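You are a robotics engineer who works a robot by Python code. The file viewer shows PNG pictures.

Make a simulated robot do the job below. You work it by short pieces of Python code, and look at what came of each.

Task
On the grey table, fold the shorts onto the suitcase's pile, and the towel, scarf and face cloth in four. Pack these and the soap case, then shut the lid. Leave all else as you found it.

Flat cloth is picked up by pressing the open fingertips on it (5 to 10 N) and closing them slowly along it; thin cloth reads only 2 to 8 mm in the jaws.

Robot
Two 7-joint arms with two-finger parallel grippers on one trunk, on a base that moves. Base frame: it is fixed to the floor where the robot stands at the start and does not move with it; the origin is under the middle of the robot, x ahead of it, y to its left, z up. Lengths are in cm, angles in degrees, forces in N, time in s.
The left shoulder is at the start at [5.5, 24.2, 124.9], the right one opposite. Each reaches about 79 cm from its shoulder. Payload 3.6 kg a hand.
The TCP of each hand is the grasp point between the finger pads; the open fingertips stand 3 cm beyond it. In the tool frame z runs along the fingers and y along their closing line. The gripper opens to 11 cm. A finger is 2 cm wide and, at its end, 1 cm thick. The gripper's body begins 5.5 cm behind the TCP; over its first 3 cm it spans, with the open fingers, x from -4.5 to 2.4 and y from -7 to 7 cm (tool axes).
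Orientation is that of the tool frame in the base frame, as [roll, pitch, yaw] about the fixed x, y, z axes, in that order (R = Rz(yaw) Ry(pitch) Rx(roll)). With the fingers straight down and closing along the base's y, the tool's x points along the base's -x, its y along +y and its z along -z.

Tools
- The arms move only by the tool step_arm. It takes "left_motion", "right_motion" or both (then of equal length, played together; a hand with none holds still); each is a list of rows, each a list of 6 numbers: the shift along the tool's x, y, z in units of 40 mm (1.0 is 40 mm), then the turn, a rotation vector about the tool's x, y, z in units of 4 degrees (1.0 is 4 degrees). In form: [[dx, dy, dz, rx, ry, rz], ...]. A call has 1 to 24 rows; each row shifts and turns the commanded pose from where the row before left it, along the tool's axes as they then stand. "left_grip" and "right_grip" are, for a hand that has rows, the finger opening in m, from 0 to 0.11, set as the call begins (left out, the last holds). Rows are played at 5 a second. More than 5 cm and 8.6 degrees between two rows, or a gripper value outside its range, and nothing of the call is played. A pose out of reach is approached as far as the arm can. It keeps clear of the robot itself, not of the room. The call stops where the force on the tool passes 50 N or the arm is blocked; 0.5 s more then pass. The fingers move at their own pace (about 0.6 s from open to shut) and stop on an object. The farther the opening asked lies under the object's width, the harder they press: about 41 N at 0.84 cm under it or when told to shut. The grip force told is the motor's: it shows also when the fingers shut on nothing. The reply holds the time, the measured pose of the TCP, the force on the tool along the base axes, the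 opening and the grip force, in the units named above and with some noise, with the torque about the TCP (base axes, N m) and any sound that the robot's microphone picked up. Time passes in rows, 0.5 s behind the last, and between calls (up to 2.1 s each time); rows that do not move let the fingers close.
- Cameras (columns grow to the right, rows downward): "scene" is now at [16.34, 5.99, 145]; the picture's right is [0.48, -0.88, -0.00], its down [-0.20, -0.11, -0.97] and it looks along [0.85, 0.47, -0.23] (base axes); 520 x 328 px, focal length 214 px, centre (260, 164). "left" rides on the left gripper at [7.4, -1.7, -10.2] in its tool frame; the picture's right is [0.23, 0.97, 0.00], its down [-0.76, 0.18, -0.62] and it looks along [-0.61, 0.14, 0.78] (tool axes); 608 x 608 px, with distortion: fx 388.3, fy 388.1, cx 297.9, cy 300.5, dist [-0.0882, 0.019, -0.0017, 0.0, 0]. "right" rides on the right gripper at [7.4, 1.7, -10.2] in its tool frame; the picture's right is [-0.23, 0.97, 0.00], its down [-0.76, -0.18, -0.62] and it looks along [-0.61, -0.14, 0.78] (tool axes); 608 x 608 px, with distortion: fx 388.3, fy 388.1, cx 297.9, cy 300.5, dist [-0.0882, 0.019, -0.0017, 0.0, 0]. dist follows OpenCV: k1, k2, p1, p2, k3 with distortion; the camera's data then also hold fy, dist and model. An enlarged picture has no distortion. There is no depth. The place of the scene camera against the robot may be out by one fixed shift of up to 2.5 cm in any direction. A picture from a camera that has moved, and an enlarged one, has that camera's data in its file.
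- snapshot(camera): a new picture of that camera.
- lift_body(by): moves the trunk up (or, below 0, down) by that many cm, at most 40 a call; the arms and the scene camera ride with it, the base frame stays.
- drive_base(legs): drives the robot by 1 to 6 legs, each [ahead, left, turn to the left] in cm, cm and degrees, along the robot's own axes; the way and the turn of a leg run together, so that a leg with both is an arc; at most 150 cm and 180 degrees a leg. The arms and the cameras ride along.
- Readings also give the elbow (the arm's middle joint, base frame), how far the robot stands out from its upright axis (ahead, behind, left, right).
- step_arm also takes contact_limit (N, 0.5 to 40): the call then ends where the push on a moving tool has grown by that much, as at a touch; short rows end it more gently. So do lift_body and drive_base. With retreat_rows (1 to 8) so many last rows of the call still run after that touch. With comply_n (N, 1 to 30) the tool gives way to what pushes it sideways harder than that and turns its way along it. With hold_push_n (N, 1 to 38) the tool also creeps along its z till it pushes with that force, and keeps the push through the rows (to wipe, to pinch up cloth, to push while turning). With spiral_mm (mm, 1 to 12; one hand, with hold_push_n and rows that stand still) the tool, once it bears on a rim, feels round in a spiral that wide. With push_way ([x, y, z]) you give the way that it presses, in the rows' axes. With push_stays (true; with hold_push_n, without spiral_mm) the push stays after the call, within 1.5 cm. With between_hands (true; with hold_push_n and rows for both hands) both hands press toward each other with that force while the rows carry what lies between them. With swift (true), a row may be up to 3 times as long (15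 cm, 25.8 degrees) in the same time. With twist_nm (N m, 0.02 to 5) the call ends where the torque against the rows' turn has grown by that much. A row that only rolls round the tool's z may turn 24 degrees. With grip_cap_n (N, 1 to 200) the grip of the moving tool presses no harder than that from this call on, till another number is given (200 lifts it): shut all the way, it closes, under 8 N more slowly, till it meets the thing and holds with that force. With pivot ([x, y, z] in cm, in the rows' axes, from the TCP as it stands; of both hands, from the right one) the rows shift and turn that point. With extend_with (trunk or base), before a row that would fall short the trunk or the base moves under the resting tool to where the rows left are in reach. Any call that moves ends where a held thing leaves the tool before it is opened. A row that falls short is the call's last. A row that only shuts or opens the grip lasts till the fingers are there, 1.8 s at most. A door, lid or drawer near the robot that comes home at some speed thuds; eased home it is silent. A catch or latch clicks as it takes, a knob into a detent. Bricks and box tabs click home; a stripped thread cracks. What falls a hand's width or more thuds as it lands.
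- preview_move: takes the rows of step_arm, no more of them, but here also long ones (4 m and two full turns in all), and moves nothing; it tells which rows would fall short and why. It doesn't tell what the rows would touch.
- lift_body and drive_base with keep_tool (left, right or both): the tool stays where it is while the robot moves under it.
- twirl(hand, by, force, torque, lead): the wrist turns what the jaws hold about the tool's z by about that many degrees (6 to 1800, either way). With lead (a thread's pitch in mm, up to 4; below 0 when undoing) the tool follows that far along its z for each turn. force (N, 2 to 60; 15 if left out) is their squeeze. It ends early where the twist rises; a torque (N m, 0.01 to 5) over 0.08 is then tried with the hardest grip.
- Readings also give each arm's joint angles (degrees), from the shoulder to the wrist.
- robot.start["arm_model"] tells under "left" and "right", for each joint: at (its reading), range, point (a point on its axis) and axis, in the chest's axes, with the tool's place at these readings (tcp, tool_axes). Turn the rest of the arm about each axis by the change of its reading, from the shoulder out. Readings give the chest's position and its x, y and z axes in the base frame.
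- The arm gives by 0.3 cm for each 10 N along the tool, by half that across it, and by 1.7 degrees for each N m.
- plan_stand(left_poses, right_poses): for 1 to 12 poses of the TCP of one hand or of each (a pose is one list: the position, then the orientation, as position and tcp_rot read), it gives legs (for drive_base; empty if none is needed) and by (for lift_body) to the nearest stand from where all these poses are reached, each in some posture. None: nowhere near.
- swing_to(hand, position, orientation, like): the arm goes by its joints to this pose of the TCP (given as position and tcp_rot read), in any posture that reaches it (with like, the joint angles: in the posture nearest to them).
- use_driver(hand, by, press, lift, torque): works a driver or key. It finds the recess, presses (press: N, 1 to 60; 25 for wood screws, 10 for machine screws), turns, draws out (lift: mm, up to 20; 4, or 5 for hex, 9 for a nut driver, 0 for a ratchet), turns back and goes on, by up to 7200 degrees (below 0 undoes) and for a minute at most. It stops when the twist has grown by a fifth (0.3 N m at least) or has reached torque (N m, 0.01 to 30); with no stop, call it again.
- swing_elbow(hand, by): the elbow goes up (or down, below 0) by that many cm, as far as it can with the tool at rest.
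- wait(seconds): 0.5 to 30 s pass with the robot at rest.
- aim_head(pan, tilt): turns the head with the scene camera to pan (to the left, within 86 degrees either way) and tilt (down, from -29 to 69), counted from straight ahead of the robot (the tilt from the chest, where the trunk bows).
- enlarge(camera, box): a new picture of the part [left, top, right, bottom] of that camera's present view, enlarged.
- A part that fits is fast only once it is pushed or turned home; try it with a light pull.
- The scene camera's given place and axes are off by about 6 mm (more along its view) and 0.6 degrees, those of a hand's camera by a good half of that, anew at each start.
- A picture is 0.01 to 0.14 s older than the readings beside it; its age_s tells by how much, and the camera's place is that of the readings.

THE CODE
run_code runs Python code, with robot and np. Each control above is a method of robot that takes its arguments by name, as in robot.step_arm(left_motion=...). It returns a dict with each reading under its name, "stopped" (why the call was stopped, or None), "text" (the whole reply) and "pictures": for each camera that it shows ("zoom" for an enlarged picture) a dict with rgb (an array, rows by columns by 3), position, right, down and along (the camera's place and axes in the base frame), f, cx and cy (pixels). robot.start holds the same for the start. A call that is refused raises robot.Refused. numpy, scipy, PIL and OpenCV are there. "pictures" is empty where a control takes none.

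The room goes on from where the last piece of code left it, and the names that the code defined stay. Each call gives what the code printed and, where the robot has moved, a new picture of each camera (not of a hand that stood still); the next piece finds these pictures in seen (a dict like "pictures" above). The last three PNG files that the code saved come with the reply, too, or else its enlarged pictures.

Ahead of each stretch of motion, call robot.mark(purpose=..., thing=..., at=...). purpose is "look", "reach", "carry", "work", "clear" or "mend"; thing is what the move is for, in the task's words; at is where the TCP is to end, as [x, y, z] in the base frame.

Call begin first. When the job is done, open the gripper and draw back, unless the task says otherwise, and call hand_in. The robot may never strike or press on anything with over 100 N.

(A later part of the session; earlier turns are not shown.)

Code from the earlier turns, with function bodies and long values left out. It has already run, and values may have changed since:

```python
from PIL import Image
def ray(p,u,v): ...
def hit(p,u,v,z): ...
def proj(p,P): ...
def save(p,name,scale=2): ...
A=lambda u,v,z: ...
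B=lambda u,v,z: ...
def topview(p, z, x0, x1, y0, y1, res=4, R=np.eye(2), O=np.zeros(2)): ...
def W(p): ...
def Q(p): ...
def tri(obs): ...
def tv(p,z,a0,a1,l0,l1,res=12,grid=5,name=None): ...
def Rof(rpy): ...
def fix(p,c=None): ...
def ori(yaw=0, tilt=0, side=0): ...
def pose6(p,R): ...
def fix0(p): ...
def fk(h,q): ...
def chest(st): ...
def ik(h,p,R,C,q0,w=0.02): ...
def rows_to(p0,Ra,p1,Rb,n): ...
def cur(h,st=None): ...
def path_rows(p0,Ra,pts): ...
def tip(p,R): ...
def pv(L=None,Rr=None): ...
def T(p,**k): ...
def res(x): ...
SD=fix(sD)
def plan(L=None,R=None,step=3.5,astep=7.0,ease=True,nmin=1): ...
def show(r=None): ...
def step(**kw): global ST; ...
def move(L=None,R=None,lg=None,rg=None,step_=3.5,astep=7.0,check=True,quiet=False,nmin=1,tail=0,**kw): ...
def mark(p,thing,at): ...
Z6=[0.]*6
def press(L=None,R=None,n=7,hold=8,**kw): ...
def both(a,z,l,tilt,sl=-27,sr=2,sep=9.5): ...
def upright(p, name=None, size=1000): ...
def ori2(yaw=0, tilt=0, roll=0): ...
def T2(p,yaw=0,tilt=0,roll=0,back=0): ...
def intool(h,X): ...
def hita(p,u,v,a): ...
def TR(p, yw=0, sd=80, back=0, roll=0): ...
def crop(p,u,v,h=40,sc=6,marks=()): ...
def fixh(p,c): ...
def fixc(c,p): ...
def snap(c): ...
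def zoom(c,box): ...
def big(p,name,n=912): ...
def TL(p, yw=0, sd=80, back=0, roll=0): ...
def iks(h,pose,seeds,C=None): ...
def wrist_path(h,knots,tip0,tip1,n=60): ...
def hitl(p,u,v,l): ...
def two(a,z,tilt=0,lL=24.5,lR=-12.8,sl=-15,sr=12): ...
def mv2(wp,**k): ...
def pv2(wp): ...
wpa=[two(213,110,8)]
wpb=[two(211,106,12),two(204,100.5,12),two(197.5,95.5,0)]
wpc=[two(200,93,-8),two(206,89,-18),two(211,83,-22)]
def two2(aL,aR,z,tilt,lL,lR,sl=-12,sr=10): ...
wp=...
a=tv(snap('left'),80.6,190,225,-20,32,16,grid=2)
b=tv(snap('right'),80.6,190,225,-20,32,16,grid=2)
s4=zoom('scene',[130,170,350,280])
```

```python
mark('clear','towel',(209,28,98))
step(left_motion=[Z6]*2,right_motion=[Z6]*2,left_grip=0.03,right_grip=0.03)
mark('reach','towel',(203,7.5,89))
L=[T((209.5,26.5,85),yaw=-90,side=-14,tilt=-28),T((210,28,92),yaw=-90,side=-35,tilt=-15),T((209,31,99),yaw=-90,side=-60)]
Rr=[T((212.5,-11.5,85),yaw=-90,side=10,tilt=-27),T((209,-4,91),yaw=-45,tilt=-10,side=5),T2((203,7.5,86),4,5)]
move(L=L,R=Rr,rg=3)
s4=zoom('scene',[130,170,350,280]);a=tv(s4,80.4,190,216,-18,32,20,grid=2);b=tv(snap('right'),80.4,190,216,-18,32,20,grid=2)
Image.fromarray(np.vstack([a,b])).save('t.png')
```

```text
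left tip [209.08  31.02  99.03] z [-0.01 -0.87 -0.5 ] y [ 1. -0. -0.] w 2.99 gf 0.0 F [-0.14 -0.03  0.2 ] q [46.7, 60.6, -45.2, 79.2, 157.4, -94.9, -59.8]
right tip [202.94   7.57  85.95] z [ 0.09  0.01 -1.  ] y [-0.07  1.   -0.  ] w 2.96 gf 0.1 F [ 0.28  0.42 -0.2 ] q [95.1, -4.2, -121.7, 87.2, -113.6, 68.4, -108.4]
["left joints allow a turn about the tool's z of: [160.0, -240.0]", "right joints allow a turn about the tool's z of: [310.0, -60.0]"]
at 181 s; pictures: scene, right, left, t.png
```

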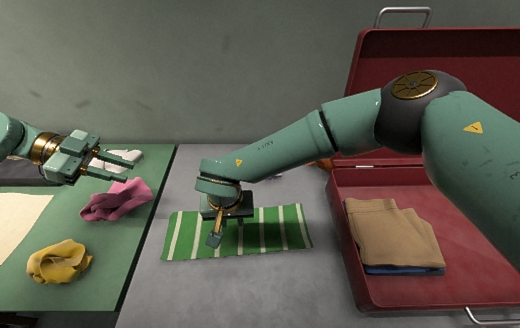

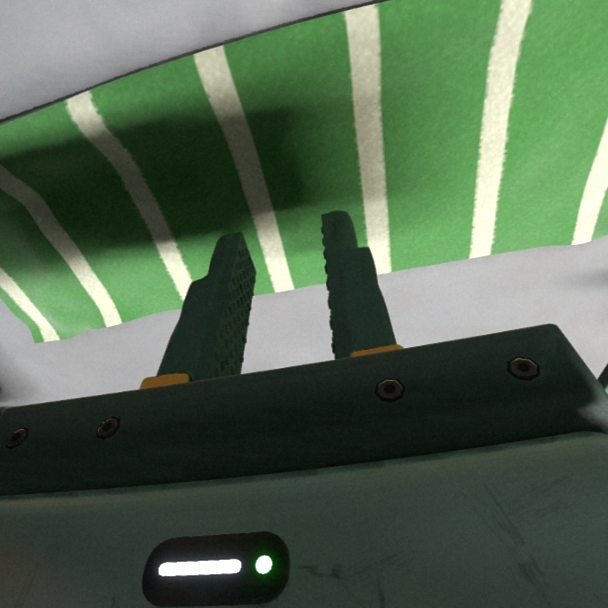

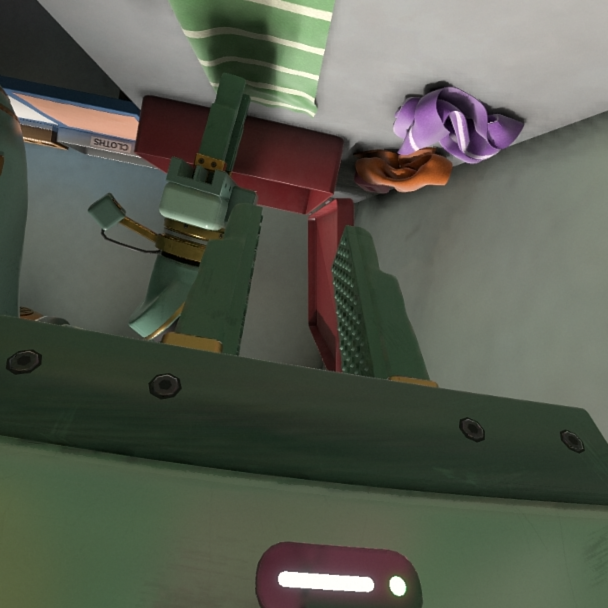

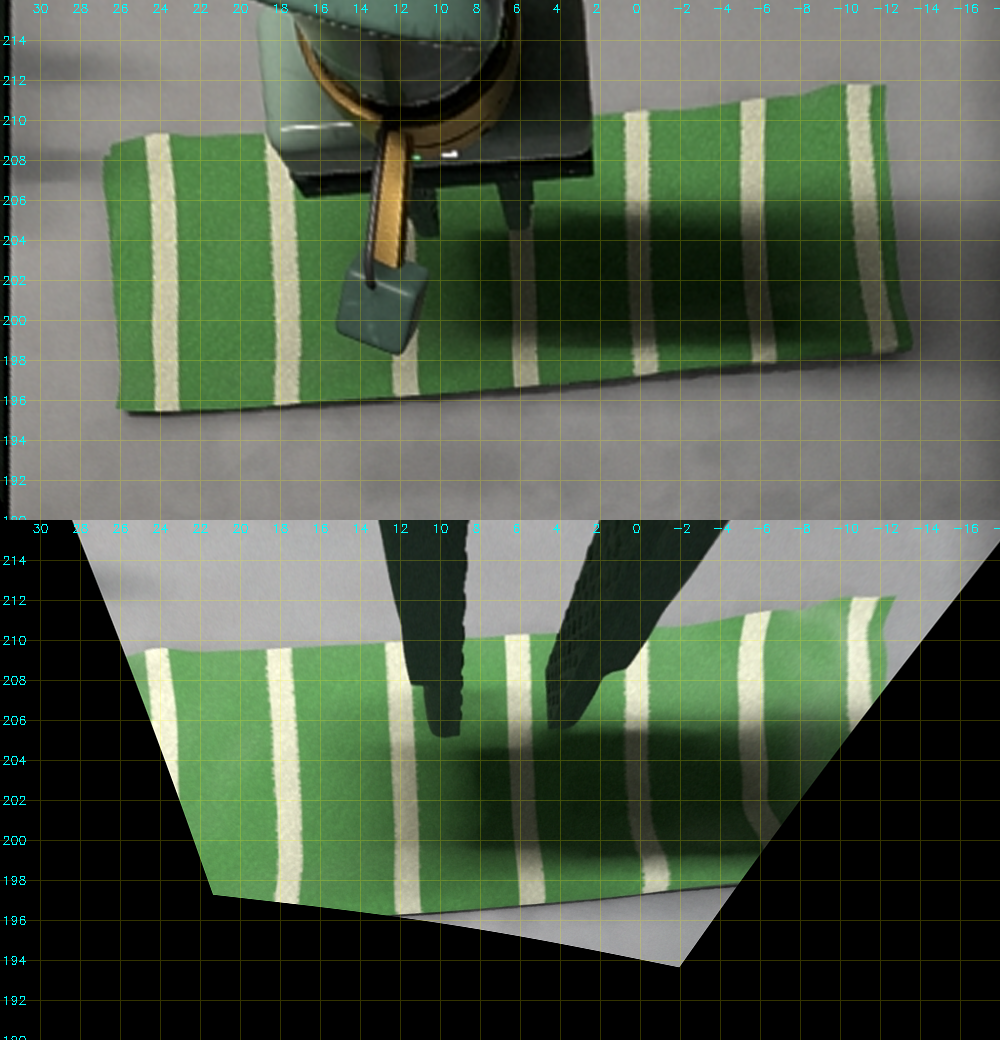

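```python
mark('reach','towel',(203.3,6.75,83.2))
move(R=[T2((203.3,6.75,81.6),3.5,0)],rg=7,step_=1.6,quiet=True)
r=press(R=[],n=8,hold=8);show()
mark('work','towel',(203.3,6.75,83.2))
r=step(right_motion=[Z6]*8,right_grip=0,hold_push_n=8,grip_cap_n=35);show()
```

```text
left tip [209.04  30.99  99.03] z [-0.01 -0.87 -0.5 ] y [ 1. -0. -0.] w 2.99 gf 0.0 F [-0.06 -0.08  0.1 ] q [46.8, 60.5, -45.2, 79.1, 157.4, -95.0, -59.8]
right tip [203.33   6.73  80.27] z [ 0. -0. -1.] y [-0.06  1.   -0.  ] w 6.97 gf 0.0 F [ 0.37 -1.44  9.  ] q [86.6, -5.3, -123.6, 75.5, -109.3, 66.1, -117.6]
["right joints allow a turn about the tool's z of: [310.0, -50.0]"]
left tip [209.03  31.01  99.01] z [-0.01 -0.87 -0.5 ] y [ 1. -0. -0.] w 2.99 gf 0.0 F [-0.08  0.06  0.  ] q [46.7, 60.5, -45.2, 79.1, 157.4, -95.0, -59.8]
right tip [203.34   6.7   80.27] z [ 0.  0. -1.] y [-0.06  1.    0.  ] w 0.31 gf 41.3 F [ 0.2  -0.97  8.9 ] q [86.7, -5.2, -123.6, 75.8, -109.5, 65.9, -117.2]
["right joints allow a turn about the tool's z of: [310.0, -50.0]"]
at 187 s; pictures: scene, right
```

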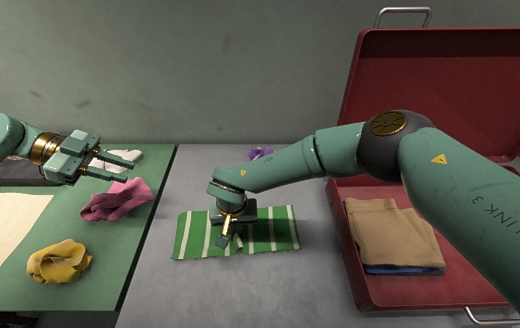

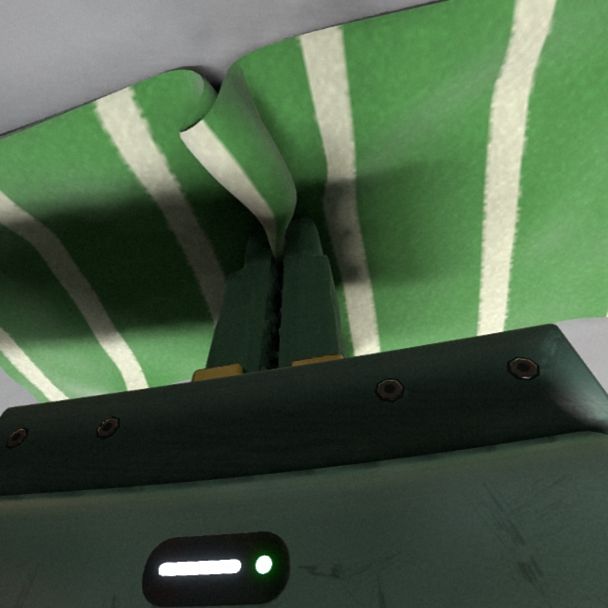

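```python
mark('work','towel',(204,3,106))
move(R=[T2((203.4,6.7,90),3.5,0),T2((204,4,103),-5,0)],step_=2.2)
l5=zoom('left',[130,40,430,340]);upright(l5,'b.png',800);
```

```text
left tip [209.08  31.01  98.97] z [-0.01 -0.87 -0.5 ] y [ 1. -0. -0.] w 2.99 gf 0.0 F [-0.08  0.06  0.  ] q [46.7, 60.5, -45.2, 79.1, 157.4, -95.0, -59.8]
right tip [204.06   4.09 102.72] z [-0.01  0.   -1.  ] y [0.08 1.   0.  ] w 0.31 gf 41.3 F [ 0.11  0.53 -0.6 ] q [113.8, 6.5, -110.9, 95.2, -96.4, 83.5, -117.0]
["right joints allow a turn about the tool's z of: [320.0, -50.0]"]
at 191 s; pictures: scene, right, b.png
```

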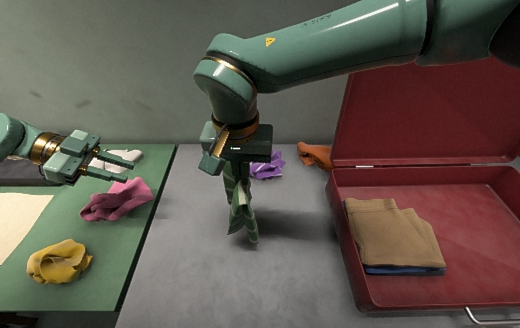

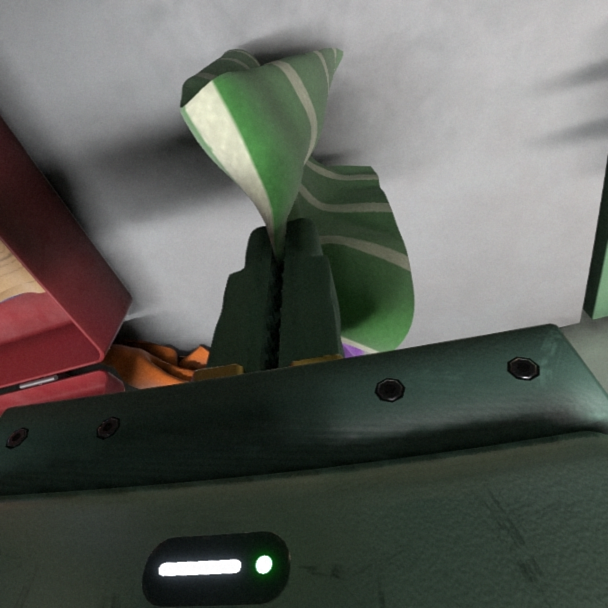

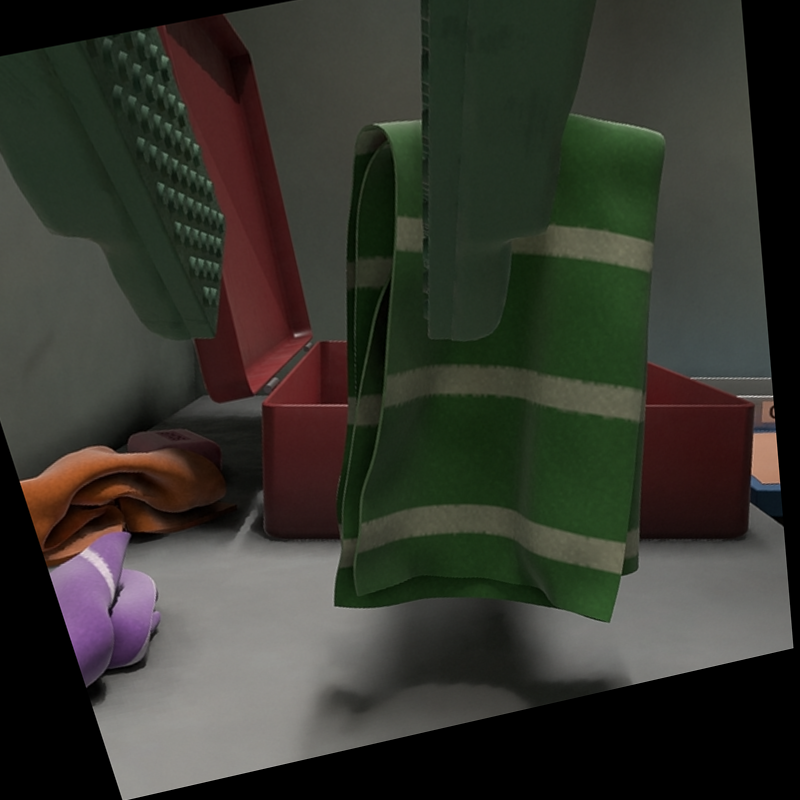

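```python
sf=zoom('scene',[330,150,520,320]);tv(sf,80.6,180,226,-84,-16,14,grid=2,name='t.png')
print(Q(hit(SD,1040/2,262/2,80.6)),Q(hit(SD,962/2,120/2,80.6)))
wp=[T2((205,-8,106.5),-25,0),T((207,-32,107),yaw=-65,tilt=5),T((214,-53.5,102),yaw=-90,tilt=15,side=-10),T((216,-53.7,98.5),yaw=-90,tilt=22,side=-10)]
wq=[T((212.5,-53.7,94.5),yaw=-90,tilt=25,side=-8),T((206.5,-53.7,90),yaw=-90,tilt=28,side=-5),T((200,-53.7,83.3),yaw=-90,tilt=30)]
print(pv(None,wp+wq))
```

```text
[190.69 -74.57  80.6 ] [218.41 -73.39  80.6 ]
every row is in reach
at 193 s; pictures: scene, t.png
```

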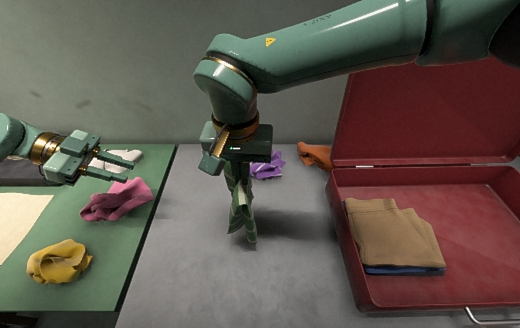

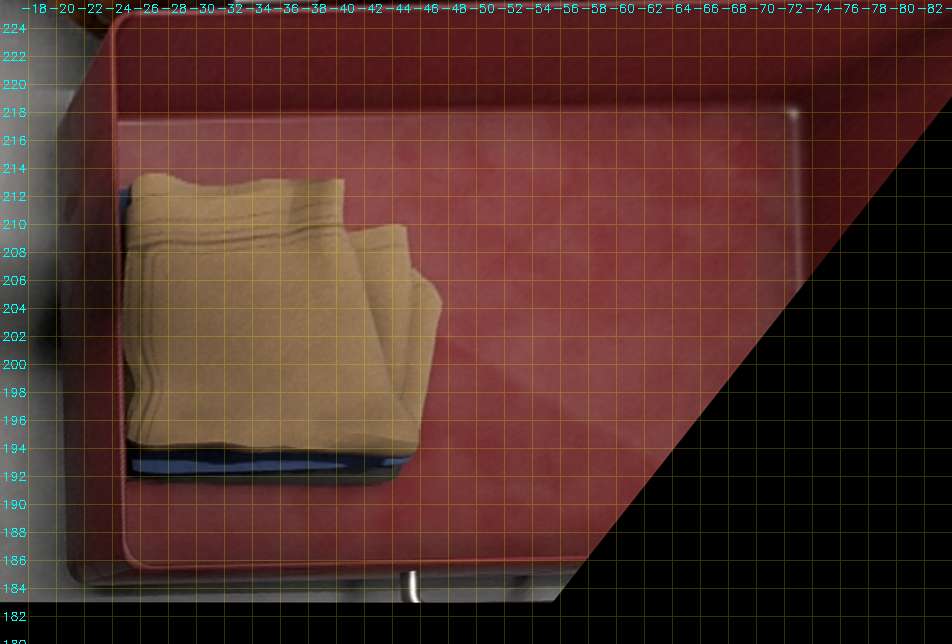

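```python
for yw in (0,-180):
    wp=[T2((205,-8,106.5),yw/6,0),T((206,-35,107.5),yaw=yw/2,tilt=5),T((209.5,-62,106),yaw=yw*0.9,tilt=8,side=-18),T((210.3,-69.5,102),yaw=yw,tilt=8,side=-25),T((210.3,-70,98.5),yaw=yw,tilt=8,side=-28)]
    wq=[T((210.3,-66,94.3),yaw=yw,tilt=6,side=-30),T((210.3,-60,89.5),yaw=yw,tilt=3,side=-33),T((210.3,-53.3,83.5),yaw=yw,tilt=0,side=-35)]
    print(yw,pv(None,wp+wq))
```

```text
0 right hand would fall short: row 3, 4, 5, 6, 7 (row 3: joint 3, 7 at its end (1 is at the shoulder); short by 23.3 cm and 16.0 degrees; another posture of the arm reaches the last pose; with extend_with the robot looks for a place from which the rows are in reach)
-180 every row is in reach
at 193 s; pictures: scene
```

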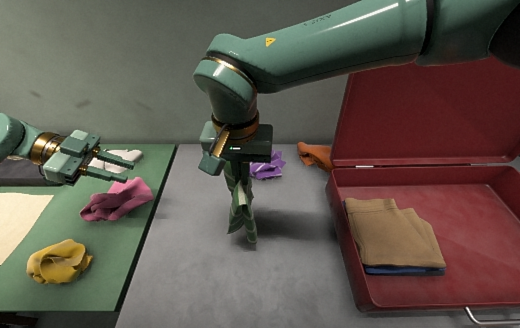

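```python
yw=-180
wp=[T2((205,-8,106.5),yw/6,0),T((206,-35,107.5),yaw=yw/2,tilt=5),T((209.3,-61,106.5),yaw=yw*0.9,tilt=8,side=-18),T((210,-68.5,103),yaw=yw,tilt=8,side=-25),T((210,-69.3,99.3),yaw=yw,tilt=8,side=-28)]
mark('carry','towel',wp[-1][0])
move(R=wp,step_=3,astep=7)
sf=zoom('scene',[380,110,520,250]);save(sf,'a.png')
```

```text
left tip [209.07  30.98  98.99] z [-0.   -0.87 -0.5 ] y [ 1. -0. -0.] w 2.99 gf 0.0 F [-0.03 -0.22  0.  ] q [46.7, 60.5, -45.2, 79.1, 157.4, -95.0, -59.8]
right tip [209.66 -69.38  99.54] z [ 0.14 -0.47 -0.87] y [-0.   -0.88  0.47] w 0.31 gf 41.0 F [-0.03  0.86  0.2 ] q [106.4, 72.4, -118.5, 63.7, -128.7, 75.4, -23.7]
["right joints allow a turn about the tool's z of: [200.0, -150.0]"]
at 200 s; pictures: scene, right, a.png
```

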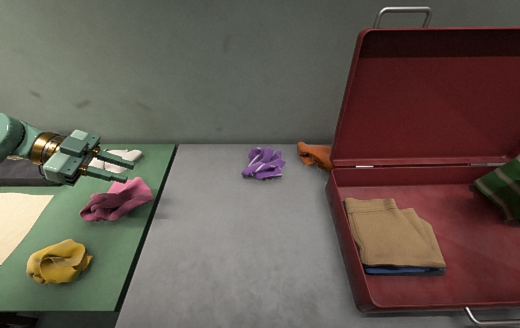

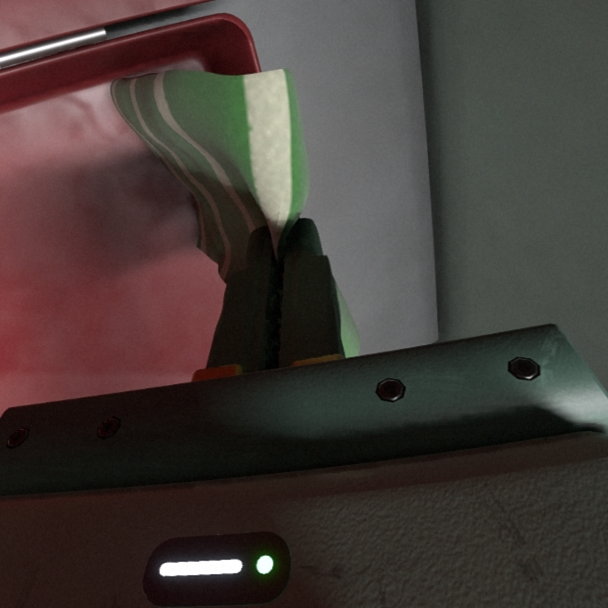

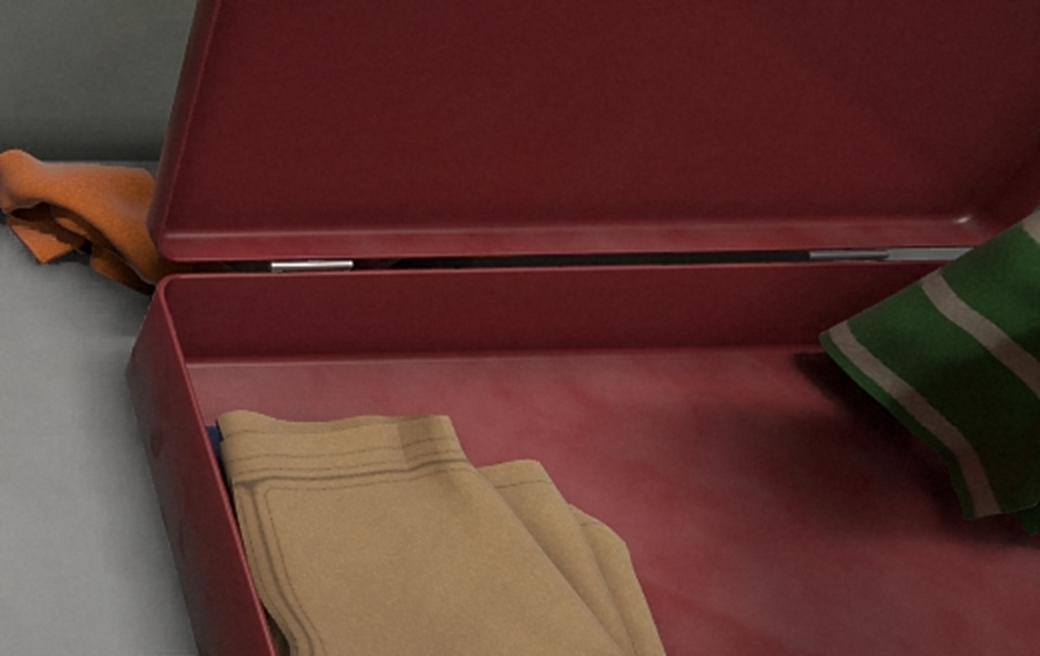

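```python
wq=[T((210,-68,97),yaw=yw,tilt=7,side=-29),T((210,-64,94.3),yaw=yw,tilt=6,side=-30),T((210,-58.5,89.5),yaw=yw,tilt=4,side=-33),T((210,-53.3,84),yaw=yw,tilt=3,side=-35)]
mark('carry','towel',wq[-1][0])
move(R=wq,step_=1.5)
sf=zoom('scene',[380,140,520,260]);save(sf,'a.png')
```

```text
left tip [209.07  30.99  98.98] z [-0.01 -0.87 -0.5 ] y [ 1. -0. -0.] w 2.99 gf 0.0 F [-0.06 -0.08  0.  ] q [46.7, 60.5, -45.2, 79.1, 157.4, -95.0, -59.8]
right tip [209.99 -53.26  83.95] z [ 0.05 -0.57 -0.82] y [-0.   -0.82  0.57] w 0.31 gf 40.8 F [-0.    0.72  0.4 ] q [88.0, 54.9, -124.3, 77.0, -143.5, 77.8, 19.1]
["right joints allow a turn about the tool's z of: [160.0, -200.0]"]
at 205 s; pictures: scene, right, a.png
```

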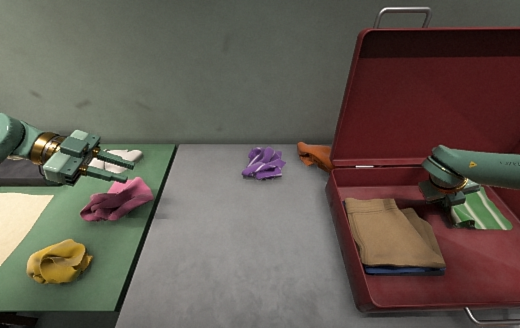

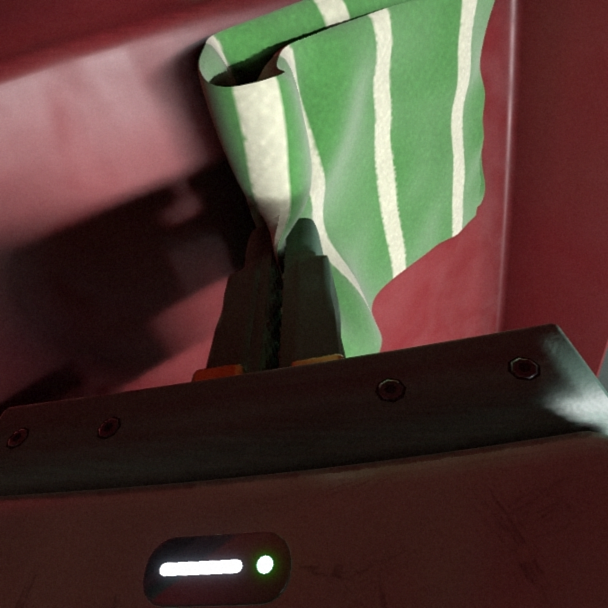

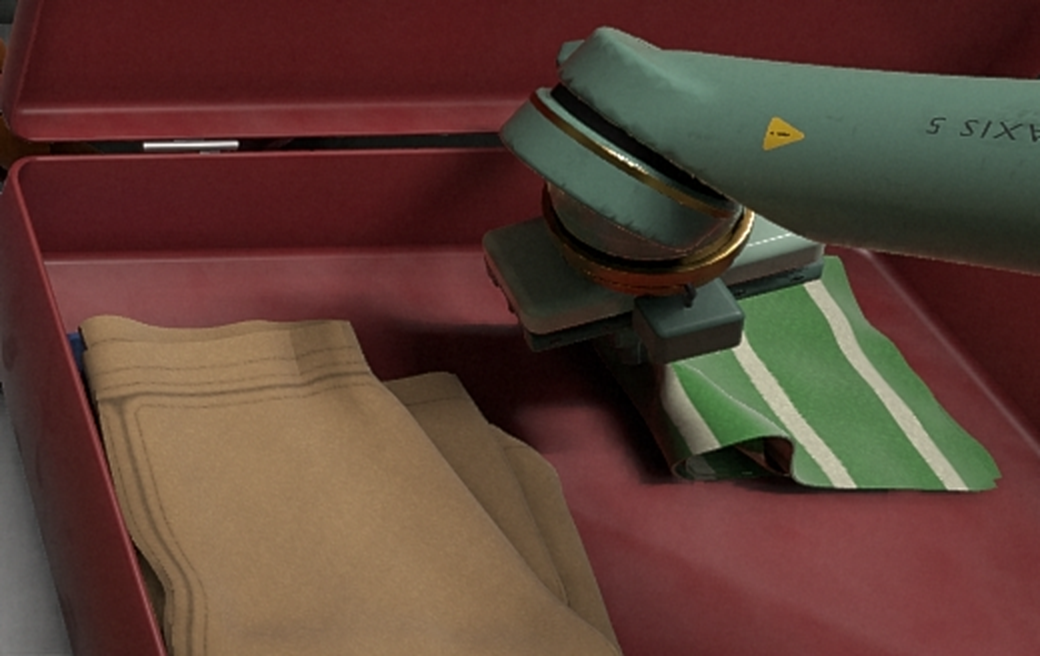

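```python
move(R=[T((210,-52,83.6),yaw=yw,tilt=3,side=-37)],quiet=True)
mark('clear','towel',(209,-44,94))
step(right_motion=[Z6]*2,right_grip=0.035)
move(R=[T((210,-48.5,84.8),yaw=yw,tilt=3,side=-30),T((209,-44,92),yaw=-170,tilt=5,side=-18)],step_=2)
sf=zoom('scene',[400,160,520,250]);save(sf,'a.png')
```

```text
left tip [209.07  30.99  98.97] z [-0.01 -0.87 -0.5 ] y [ 1. -0. -0.] w 2.99 gf 0.0 F [-0.17 -0.25  0.  ] q [46.8, 60.6, -45.2, 79.2, 157.4, -95.0, -59.7]
right tip [209.05 -43.97  91.96] z [ 0.09 -0.31 -0.95] y [ 0.17 -0.93  0.32] w 3.5 gf 0.2 F [-0.03  0.86 -0.2 ] q [103.1, 63.8, -122.1, 97.8, -133.5, 84.7, 5.1]
["right joints allow a turn about the tool's z of: [180.0, -180.0]"]
at 208 s; pictures: scene, right, a.png
```

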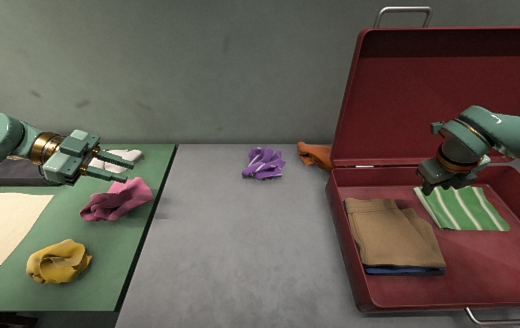

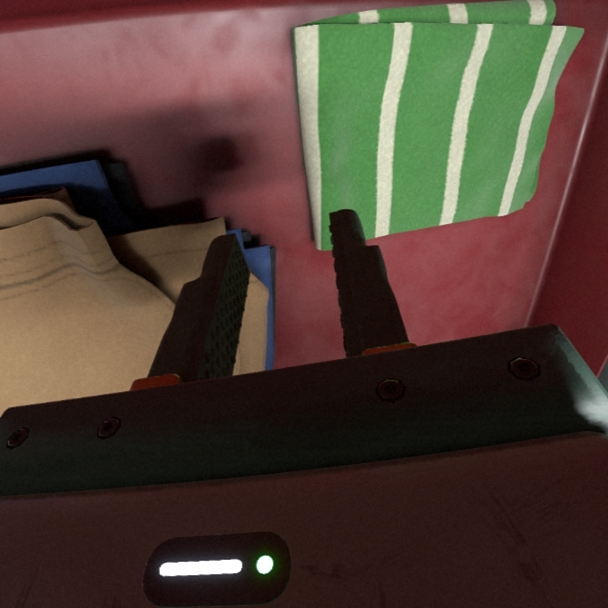

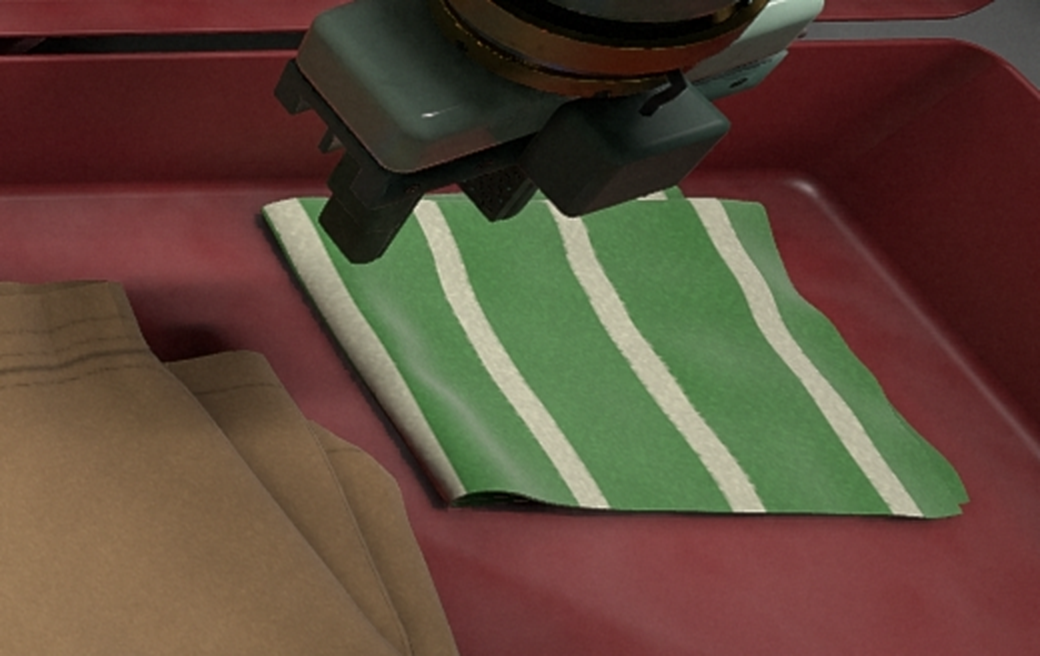

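```python
pu=zoom('scene',[232,140,296,184]);save(pu,'a.png')
pl=upright(zoom('left',[385,55,535,205]),'b.png',900)
```

```text
at 208 s; pictures: a.png, b.png
```

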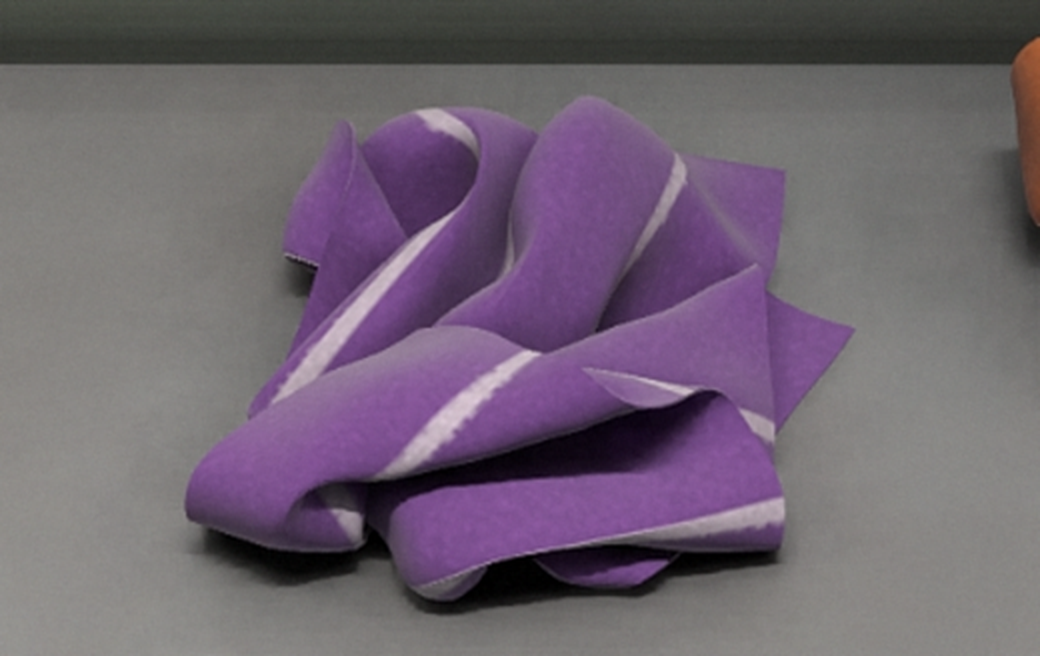

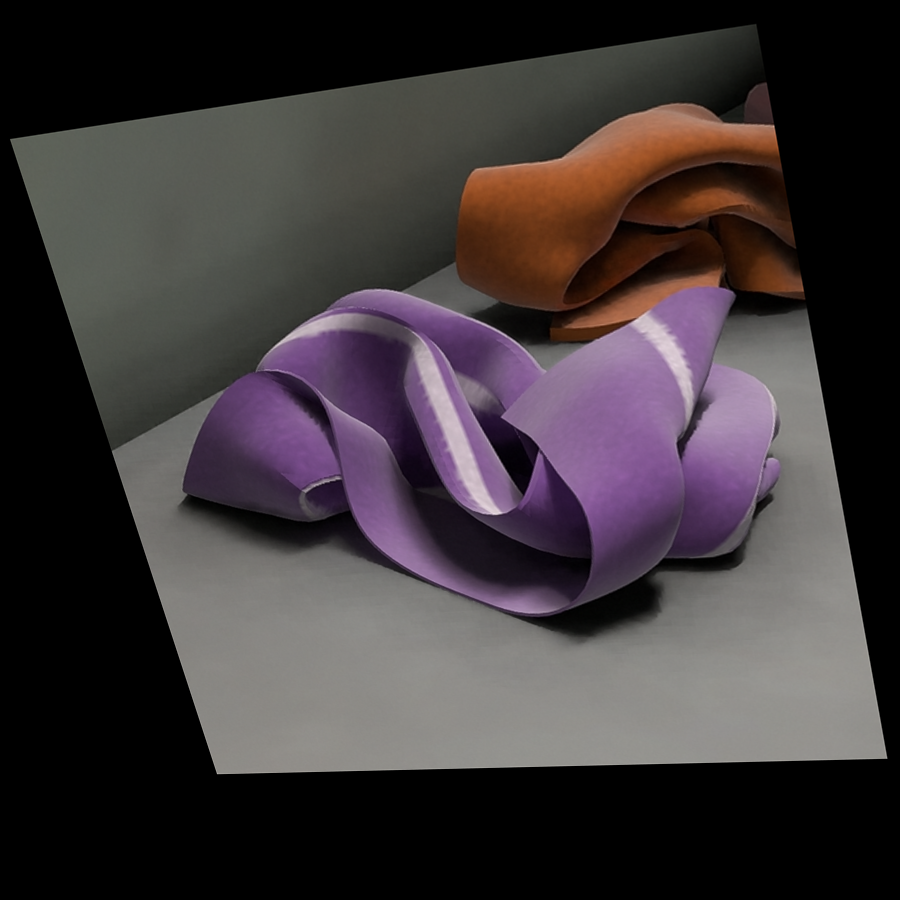

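```python
for nm,o_ in dict(K1=[(pu,436/2,326/2),(pl,502,416)],stripe=[(pu,520/2,349/2),(pl,633,320)],stripe2=[(pu,543/2,353/2),(pl,651,312)],peak=[(pu,583/2,367/2),(pl,735,293)],loopL=[(pu,187/2,500/2),(pl,592,560)],loopB=[(pu,188/2,520/2),(pl,540,615)],farL=[(pu,348/2,120/2),(pl,258,371)],curl=[(pu,285/2,255/2),(pl,305,520)],
   s3=[(pu,378/2,478/2),(pl,680,440)]).items():
    X,e=tri(o_);print(nm,Q(X),e)
def epi(p1,u,v,p2,ds):
    d=ray(p1,u,v);d/=np.linalg.norm(d);return [(proj(p2,p1['position']+d*t),Q(p1['position']+d*t)) for t in ds]
for a,b in epi(pl,502,416,pu,np.arange(38,52,1.5)):print(a*2,b)
```

```text
K1 [227.34   1.11  82.25] [0.25, 0.25]
stripe [224.71  -0.78  84.5 ] [0.27, 0.27]
stripe2 [224.45  -1.28  84.62] [0.24, 0.24]
peak [222.92  -2.13  85.35] [0.14, 0.14]
loopL [222.78   6.66  81.44] [0.16, 0.16]
loopB [223.72   6.8   79.86] [0.39, 0.39]
farL [232.96   3.25  83.27] [0.2, 0.2]
curl [230.99   4.79  80.38] [0.03, 0.03]
s3 [222.36   2.34  82.82] [0.21, 0.21]
[-137.2   355.91] [222.18  13.05  86.87]
[-69.52 349.85] [222.76  11.76  86.39]
[ -3.31 343.93] [223.34  10.46  85.9 ]
[ 61.48 338.13] [223.92   9.17  85.42]
[124.88 332.46] [224.5    7.87  84.93]
[186.96 326.9 ] [225.09   6.58  84.45]
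[247.75 321.46] [225.67   5.28  83.96]
[307.28 316.13] [226.25   3.98  83.48]
[365.6  310.91] [226.83   2.69  82.99]
[422.74 305.8 ] [227.41   1.39  82.51]
at 208 s; pictures: none, as the robot has not moved
```

```python
mark('reach','scarf',(228,-8,88))
r=robot.lift_body(by=-15,keep_tool='both');ST=dict(r);print(r['stopped'],chest(r)[0]);show()
print(Q(hit(pu,855/2,328/2,80.1)),Q(hit(pu,775/2,432/2,80.1)),Q(hit(pu,770/2,292/2,80.1)))
for yw_,tl_ in((-90,0),(-105,-5),(-110,-8)):
    w=[T((209,-30,97),yaw=-150,tilt=5,side=-10),T((215,-10,95),yaw=-120,tilt=3),T2((227.5,-8.3,86),yw_,tl_),T2((228.3,-8.0,79.8),yw_,tl_)]
    print(yw_,tl_,w[-1][1][:,2],pv(None,w))
```

```text
None [170.78   2.16 109.89]
left tip [209.06  30.98  99.05] z [-0.01 -0.87 -0.5 ] y [ 1.   -0.01 -0.  ] w 2.99 gf 0.0 F [-0.11 -0.17 -0.1 ] q [48.7, 67.2, -17.6, 98.8, 164.0, -106.8, -29.9]
right tip [208.98 -44.01  92.02] z [ 0.09 -0.31 -0.95] y [ 0.17 -0.93  0.32] w 3.5 gf 0.1 F [0.03 0.58 0.1 ] q [136.1, 75.9, -120.5, 113.7, -138.9, 115.9, -14.0]
[228.78  -8.91  80.1 ] [225.58  -6.79  80.1 ] [229.94  -6.95  80.1 ]
-90 0 [ 0.  0. -1.] every row is in reach
-105 -5 [ 0.02  0.08 -1.  ] every row is in reach
-110 -8 [ 0.05  0.13 -0.99] every row is in reach
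at 211 s; pictures: scene
```

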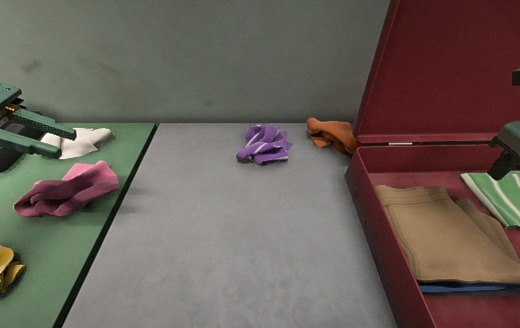

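```python
w=[T((209,-30,97),yaw=-145,tilt=5,side=-10),T((215,-10,95),yaw=-110,tilt=3),T2((226.5,-8.3,89),-85,0),T2((228.3,-8.3,85),-80,0)]
mark('reach','scarf',(228.3,-8.3,88))
move(R=w,rg=2.8)
rr=snap('right');tv(rr,80.1,220,237,-16,1,50,grid=1,name='t.png')
pu2=zoom('scene',[250,120,330,172]);save(pu2,'a.png')
```

```text
left tip [209.1   30.99  99.  ] z [-0.01 -0.87 -0.5 ] y [ 1.   -0.01 -0.  ] w 2.99 gf 0.0 F [-0.08  0.06  0.1 ] q [48.8, 67.2, -17.8, 98.6, 164.0, -106.8, -30.0]
right tip [228.27  -8.15  85.02] z [-0.  0. -1.] y [ 0.98  0.18 -0.  ] w 2.82 gf 0.0 F [0.05 0.8  0.2 ] q [108.3, 7.8, -107.8, 47.4, -103.9, 96.5, -91.8]
["right joints allow a turn about the tool's z of: [270.0, -80.0]"]
at 215 s; pictures: scene, right, t.png, a.png
```

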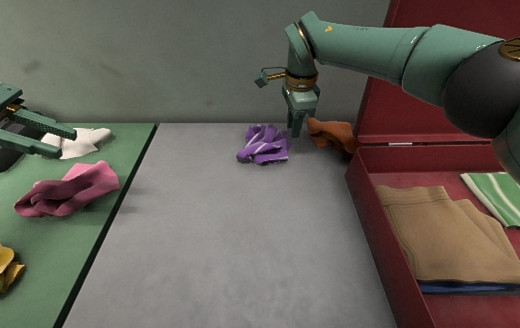

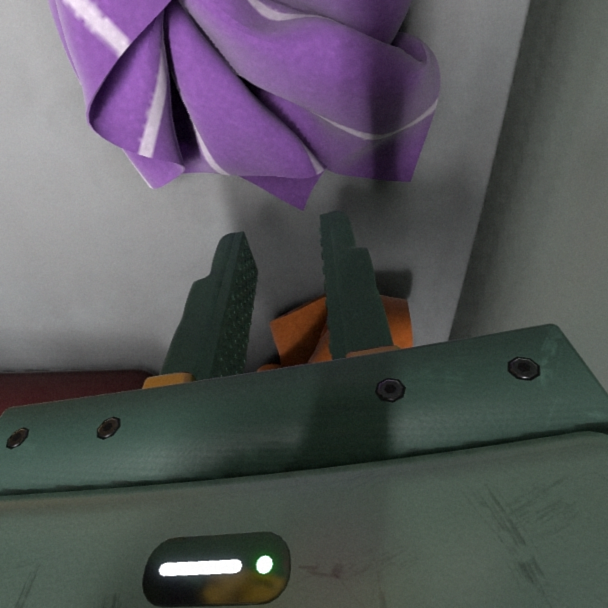

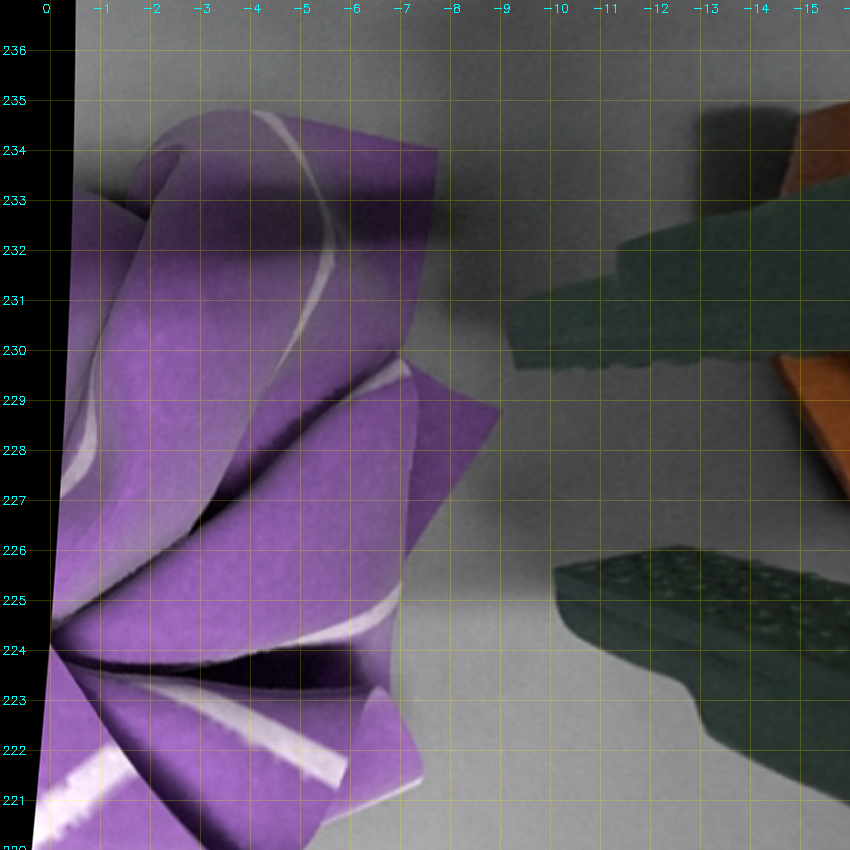

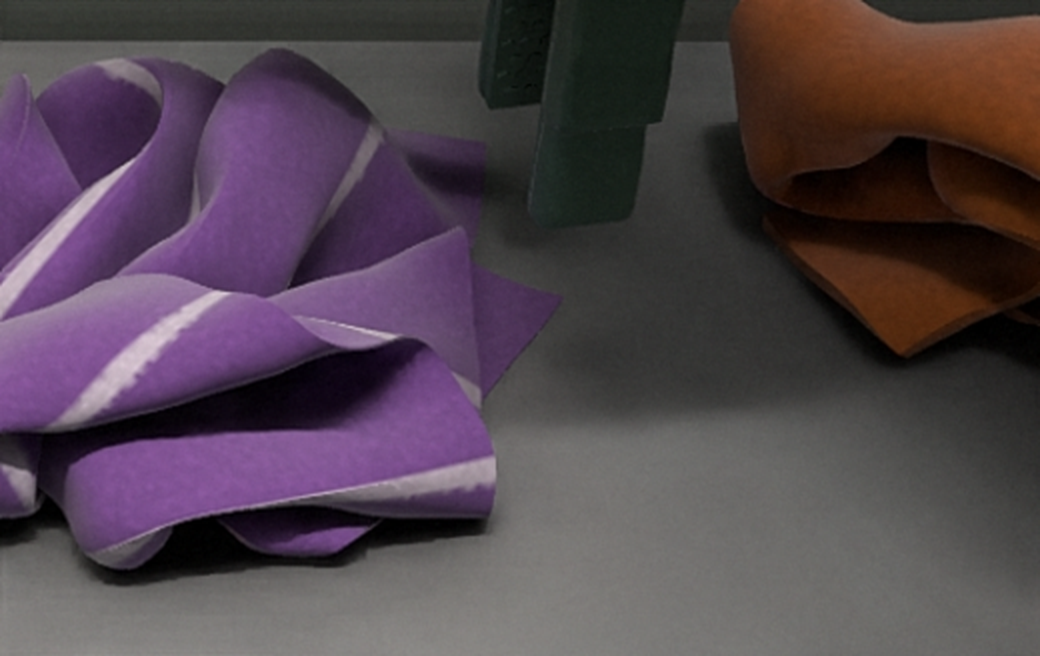

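```python
mark('reach','scarf',(228.1,-7.8,83))
move(R=[T2((228.15,-7.8,81.2),-84,0)],rg=2.5,step_=1.6,quiet=True)
r=press(R=[],n=7,hold=8);show()
r4=zoom('right',[200,140,360,300]);big(r4,'c.png',700)
mark('work','scarf',(228.1,-7.8,83))
r=step(right_motion=[Z6]*6,right_grip=0,hold_push_n=7,grip_cap_n=40);show()
r4=zoom('right',[200,140,360,300]);big(r4,'b.png',700)
```

```text
left tip [209.02  30.98  98.99] z [-0.01 -0.87 -0.5 ] y [ 1.   -0.01 -0.  ] w 2.99 gf 0.1 F [-0.33 -0.14  0.1 ] q [48.7, 67.1, -17.8, 98.6, 164.0, -106.8, -30.0]
right tip [228.22  -7.86  80.26] z [ 0.01  0.   -1.  ] y [0.99 0.11 0.01] w 2.52 gf 0.1 F [ 0.08 -0.42  7.5 ] q [103.0, 6.6, -107.7, 45.2, -104.9, 91.3, -85.9]
["right joints allow a turn about the tool's z of: [260.0, -80.0]"]
left tip [209.03  30.99  99.01] z [-0.01 -0.87 -0.5 ] y [ 1.   -0.01 -0.  ] w 2.99 gf 0.0 F [-0.31  0.08  0.1 ] q [48.7, 67.2, -17.7, 98.6, 164.0, -106.8, -30.0]
right tip [228.23  -7.81  80.26] z [ 0.01  0.   -1.  ] y [0.99 0.11 0.01] w 0.14 gf 40.9 F [-0.17  0.11  6.9 ] q [103.0, 6.5, -107.7, 45.1, -104.9, 91.3, -85.8]
["right joints allow a turn about the tool's z of: [260.0, -80.0]"]
at 220 s; pictures: scene, right, c.png, b.png
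```

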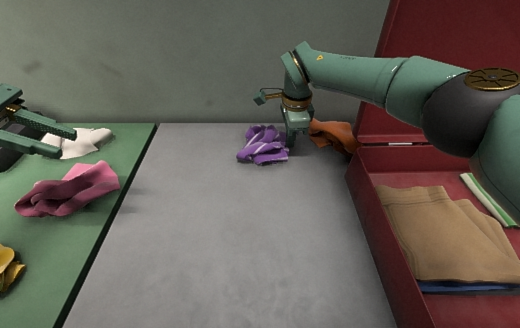

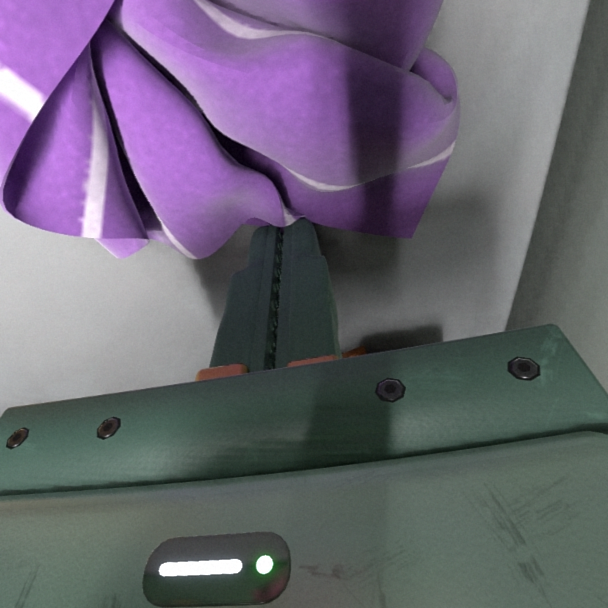

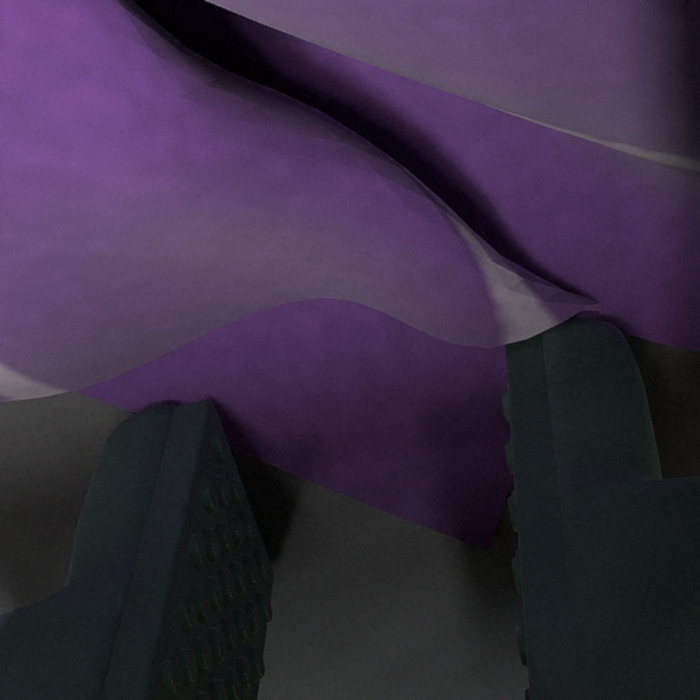

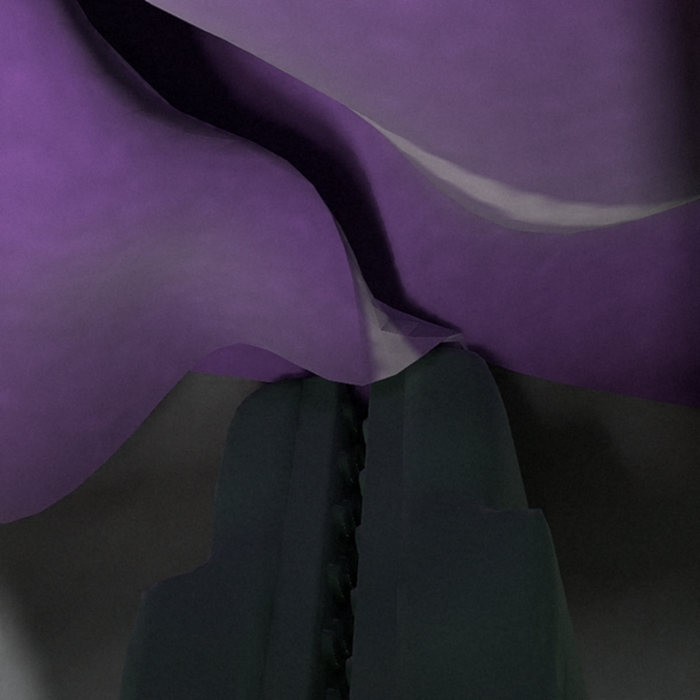

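```python
w=[T2((226,-6,88),-88,0),T2((219,-2,102),-140,8),T2((214,0,116),-200,22),T2((213,2,127),-255,45)]
print(pv(None,w))
mark('work','scarf',w[-1][0])
r=move(R=w[:1],step_=2)
```

```text
every row is in reach
left tip [209.08  30.97  98.99] z [-0.01 -0.87 -0.5 ] y [ 1.   -0.01 -0.  ] w 2.99 gf 0.0 F [ 0.03 -0.14  0.1 ] q [48.7, 67.2, -17.7, 98.6, 164.0, -106.9, -30.0]
right tip [226.01  -6.06  87.66] z [-0.   -0.01 -1.  ] y [ 1.    0.03 -0.  ] w 0.14 gf 41.6 F [ 0.16  0.61 -0.2 ] q [112.0, 8.9, -107.2, 55.9, -104.4, 98.5, -77.2]
["right joints allow a turn about the tool's z of: [270.0, -90.0]"]
at 222 s; pictures: scene, right
```

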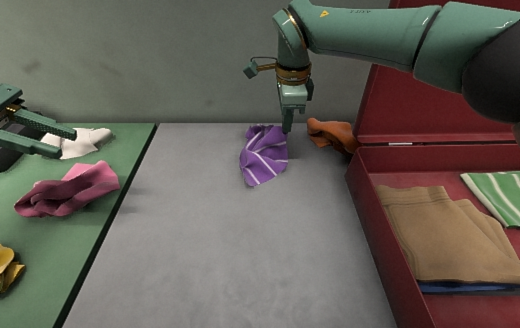

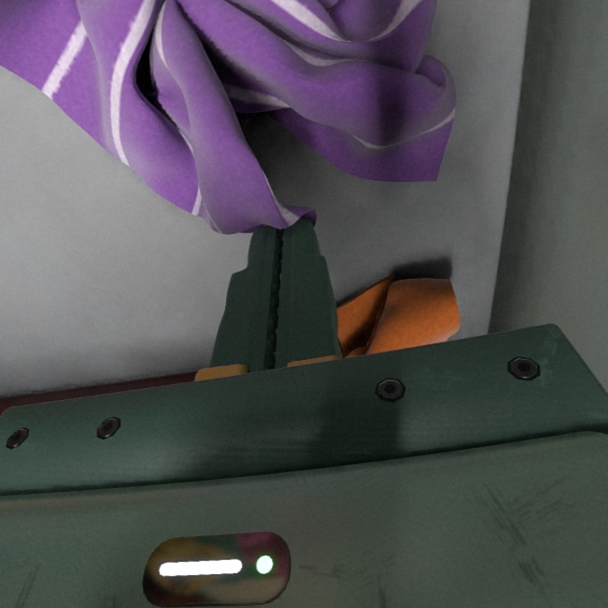

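```python
r=move(R=w[1:],step_=2.5,astep=7)
robot.wait(seconds=2)
s4=zoom('scene',[160,0,370,200]);save(s4,'a.png')
l4=zoom('left',[130,30,470,370]);l4u=upright(l4,'b.png',900)
```

```text
left tip [209.08  30.98  98.98] z [-0.01 -0.87 -0.5 ] y [ 1.   -0.01 -0.  ] w 2.99 gf 0.0 F [0.06 0.08 0.2 ] q [48.7, 67.2, -17.7, 98.7, 164.1, -106.9, -30.0]
right tip [213.02   1.99 127.04] z [-0.19  0.69 -0.7 ] y [-0.97 -0.26  0.01] w 0.14 gf 40.5 F [ 0.64  0.42 -0.7 ] q [134.3, 16.2, -75.8, 54.2, -78.3, 117.8, 95.5]
["right joints allow a turn about the tool's z of: [80.0, -260.0]"]
at 231 s; pictures: scene, right, a.png, b.png
```

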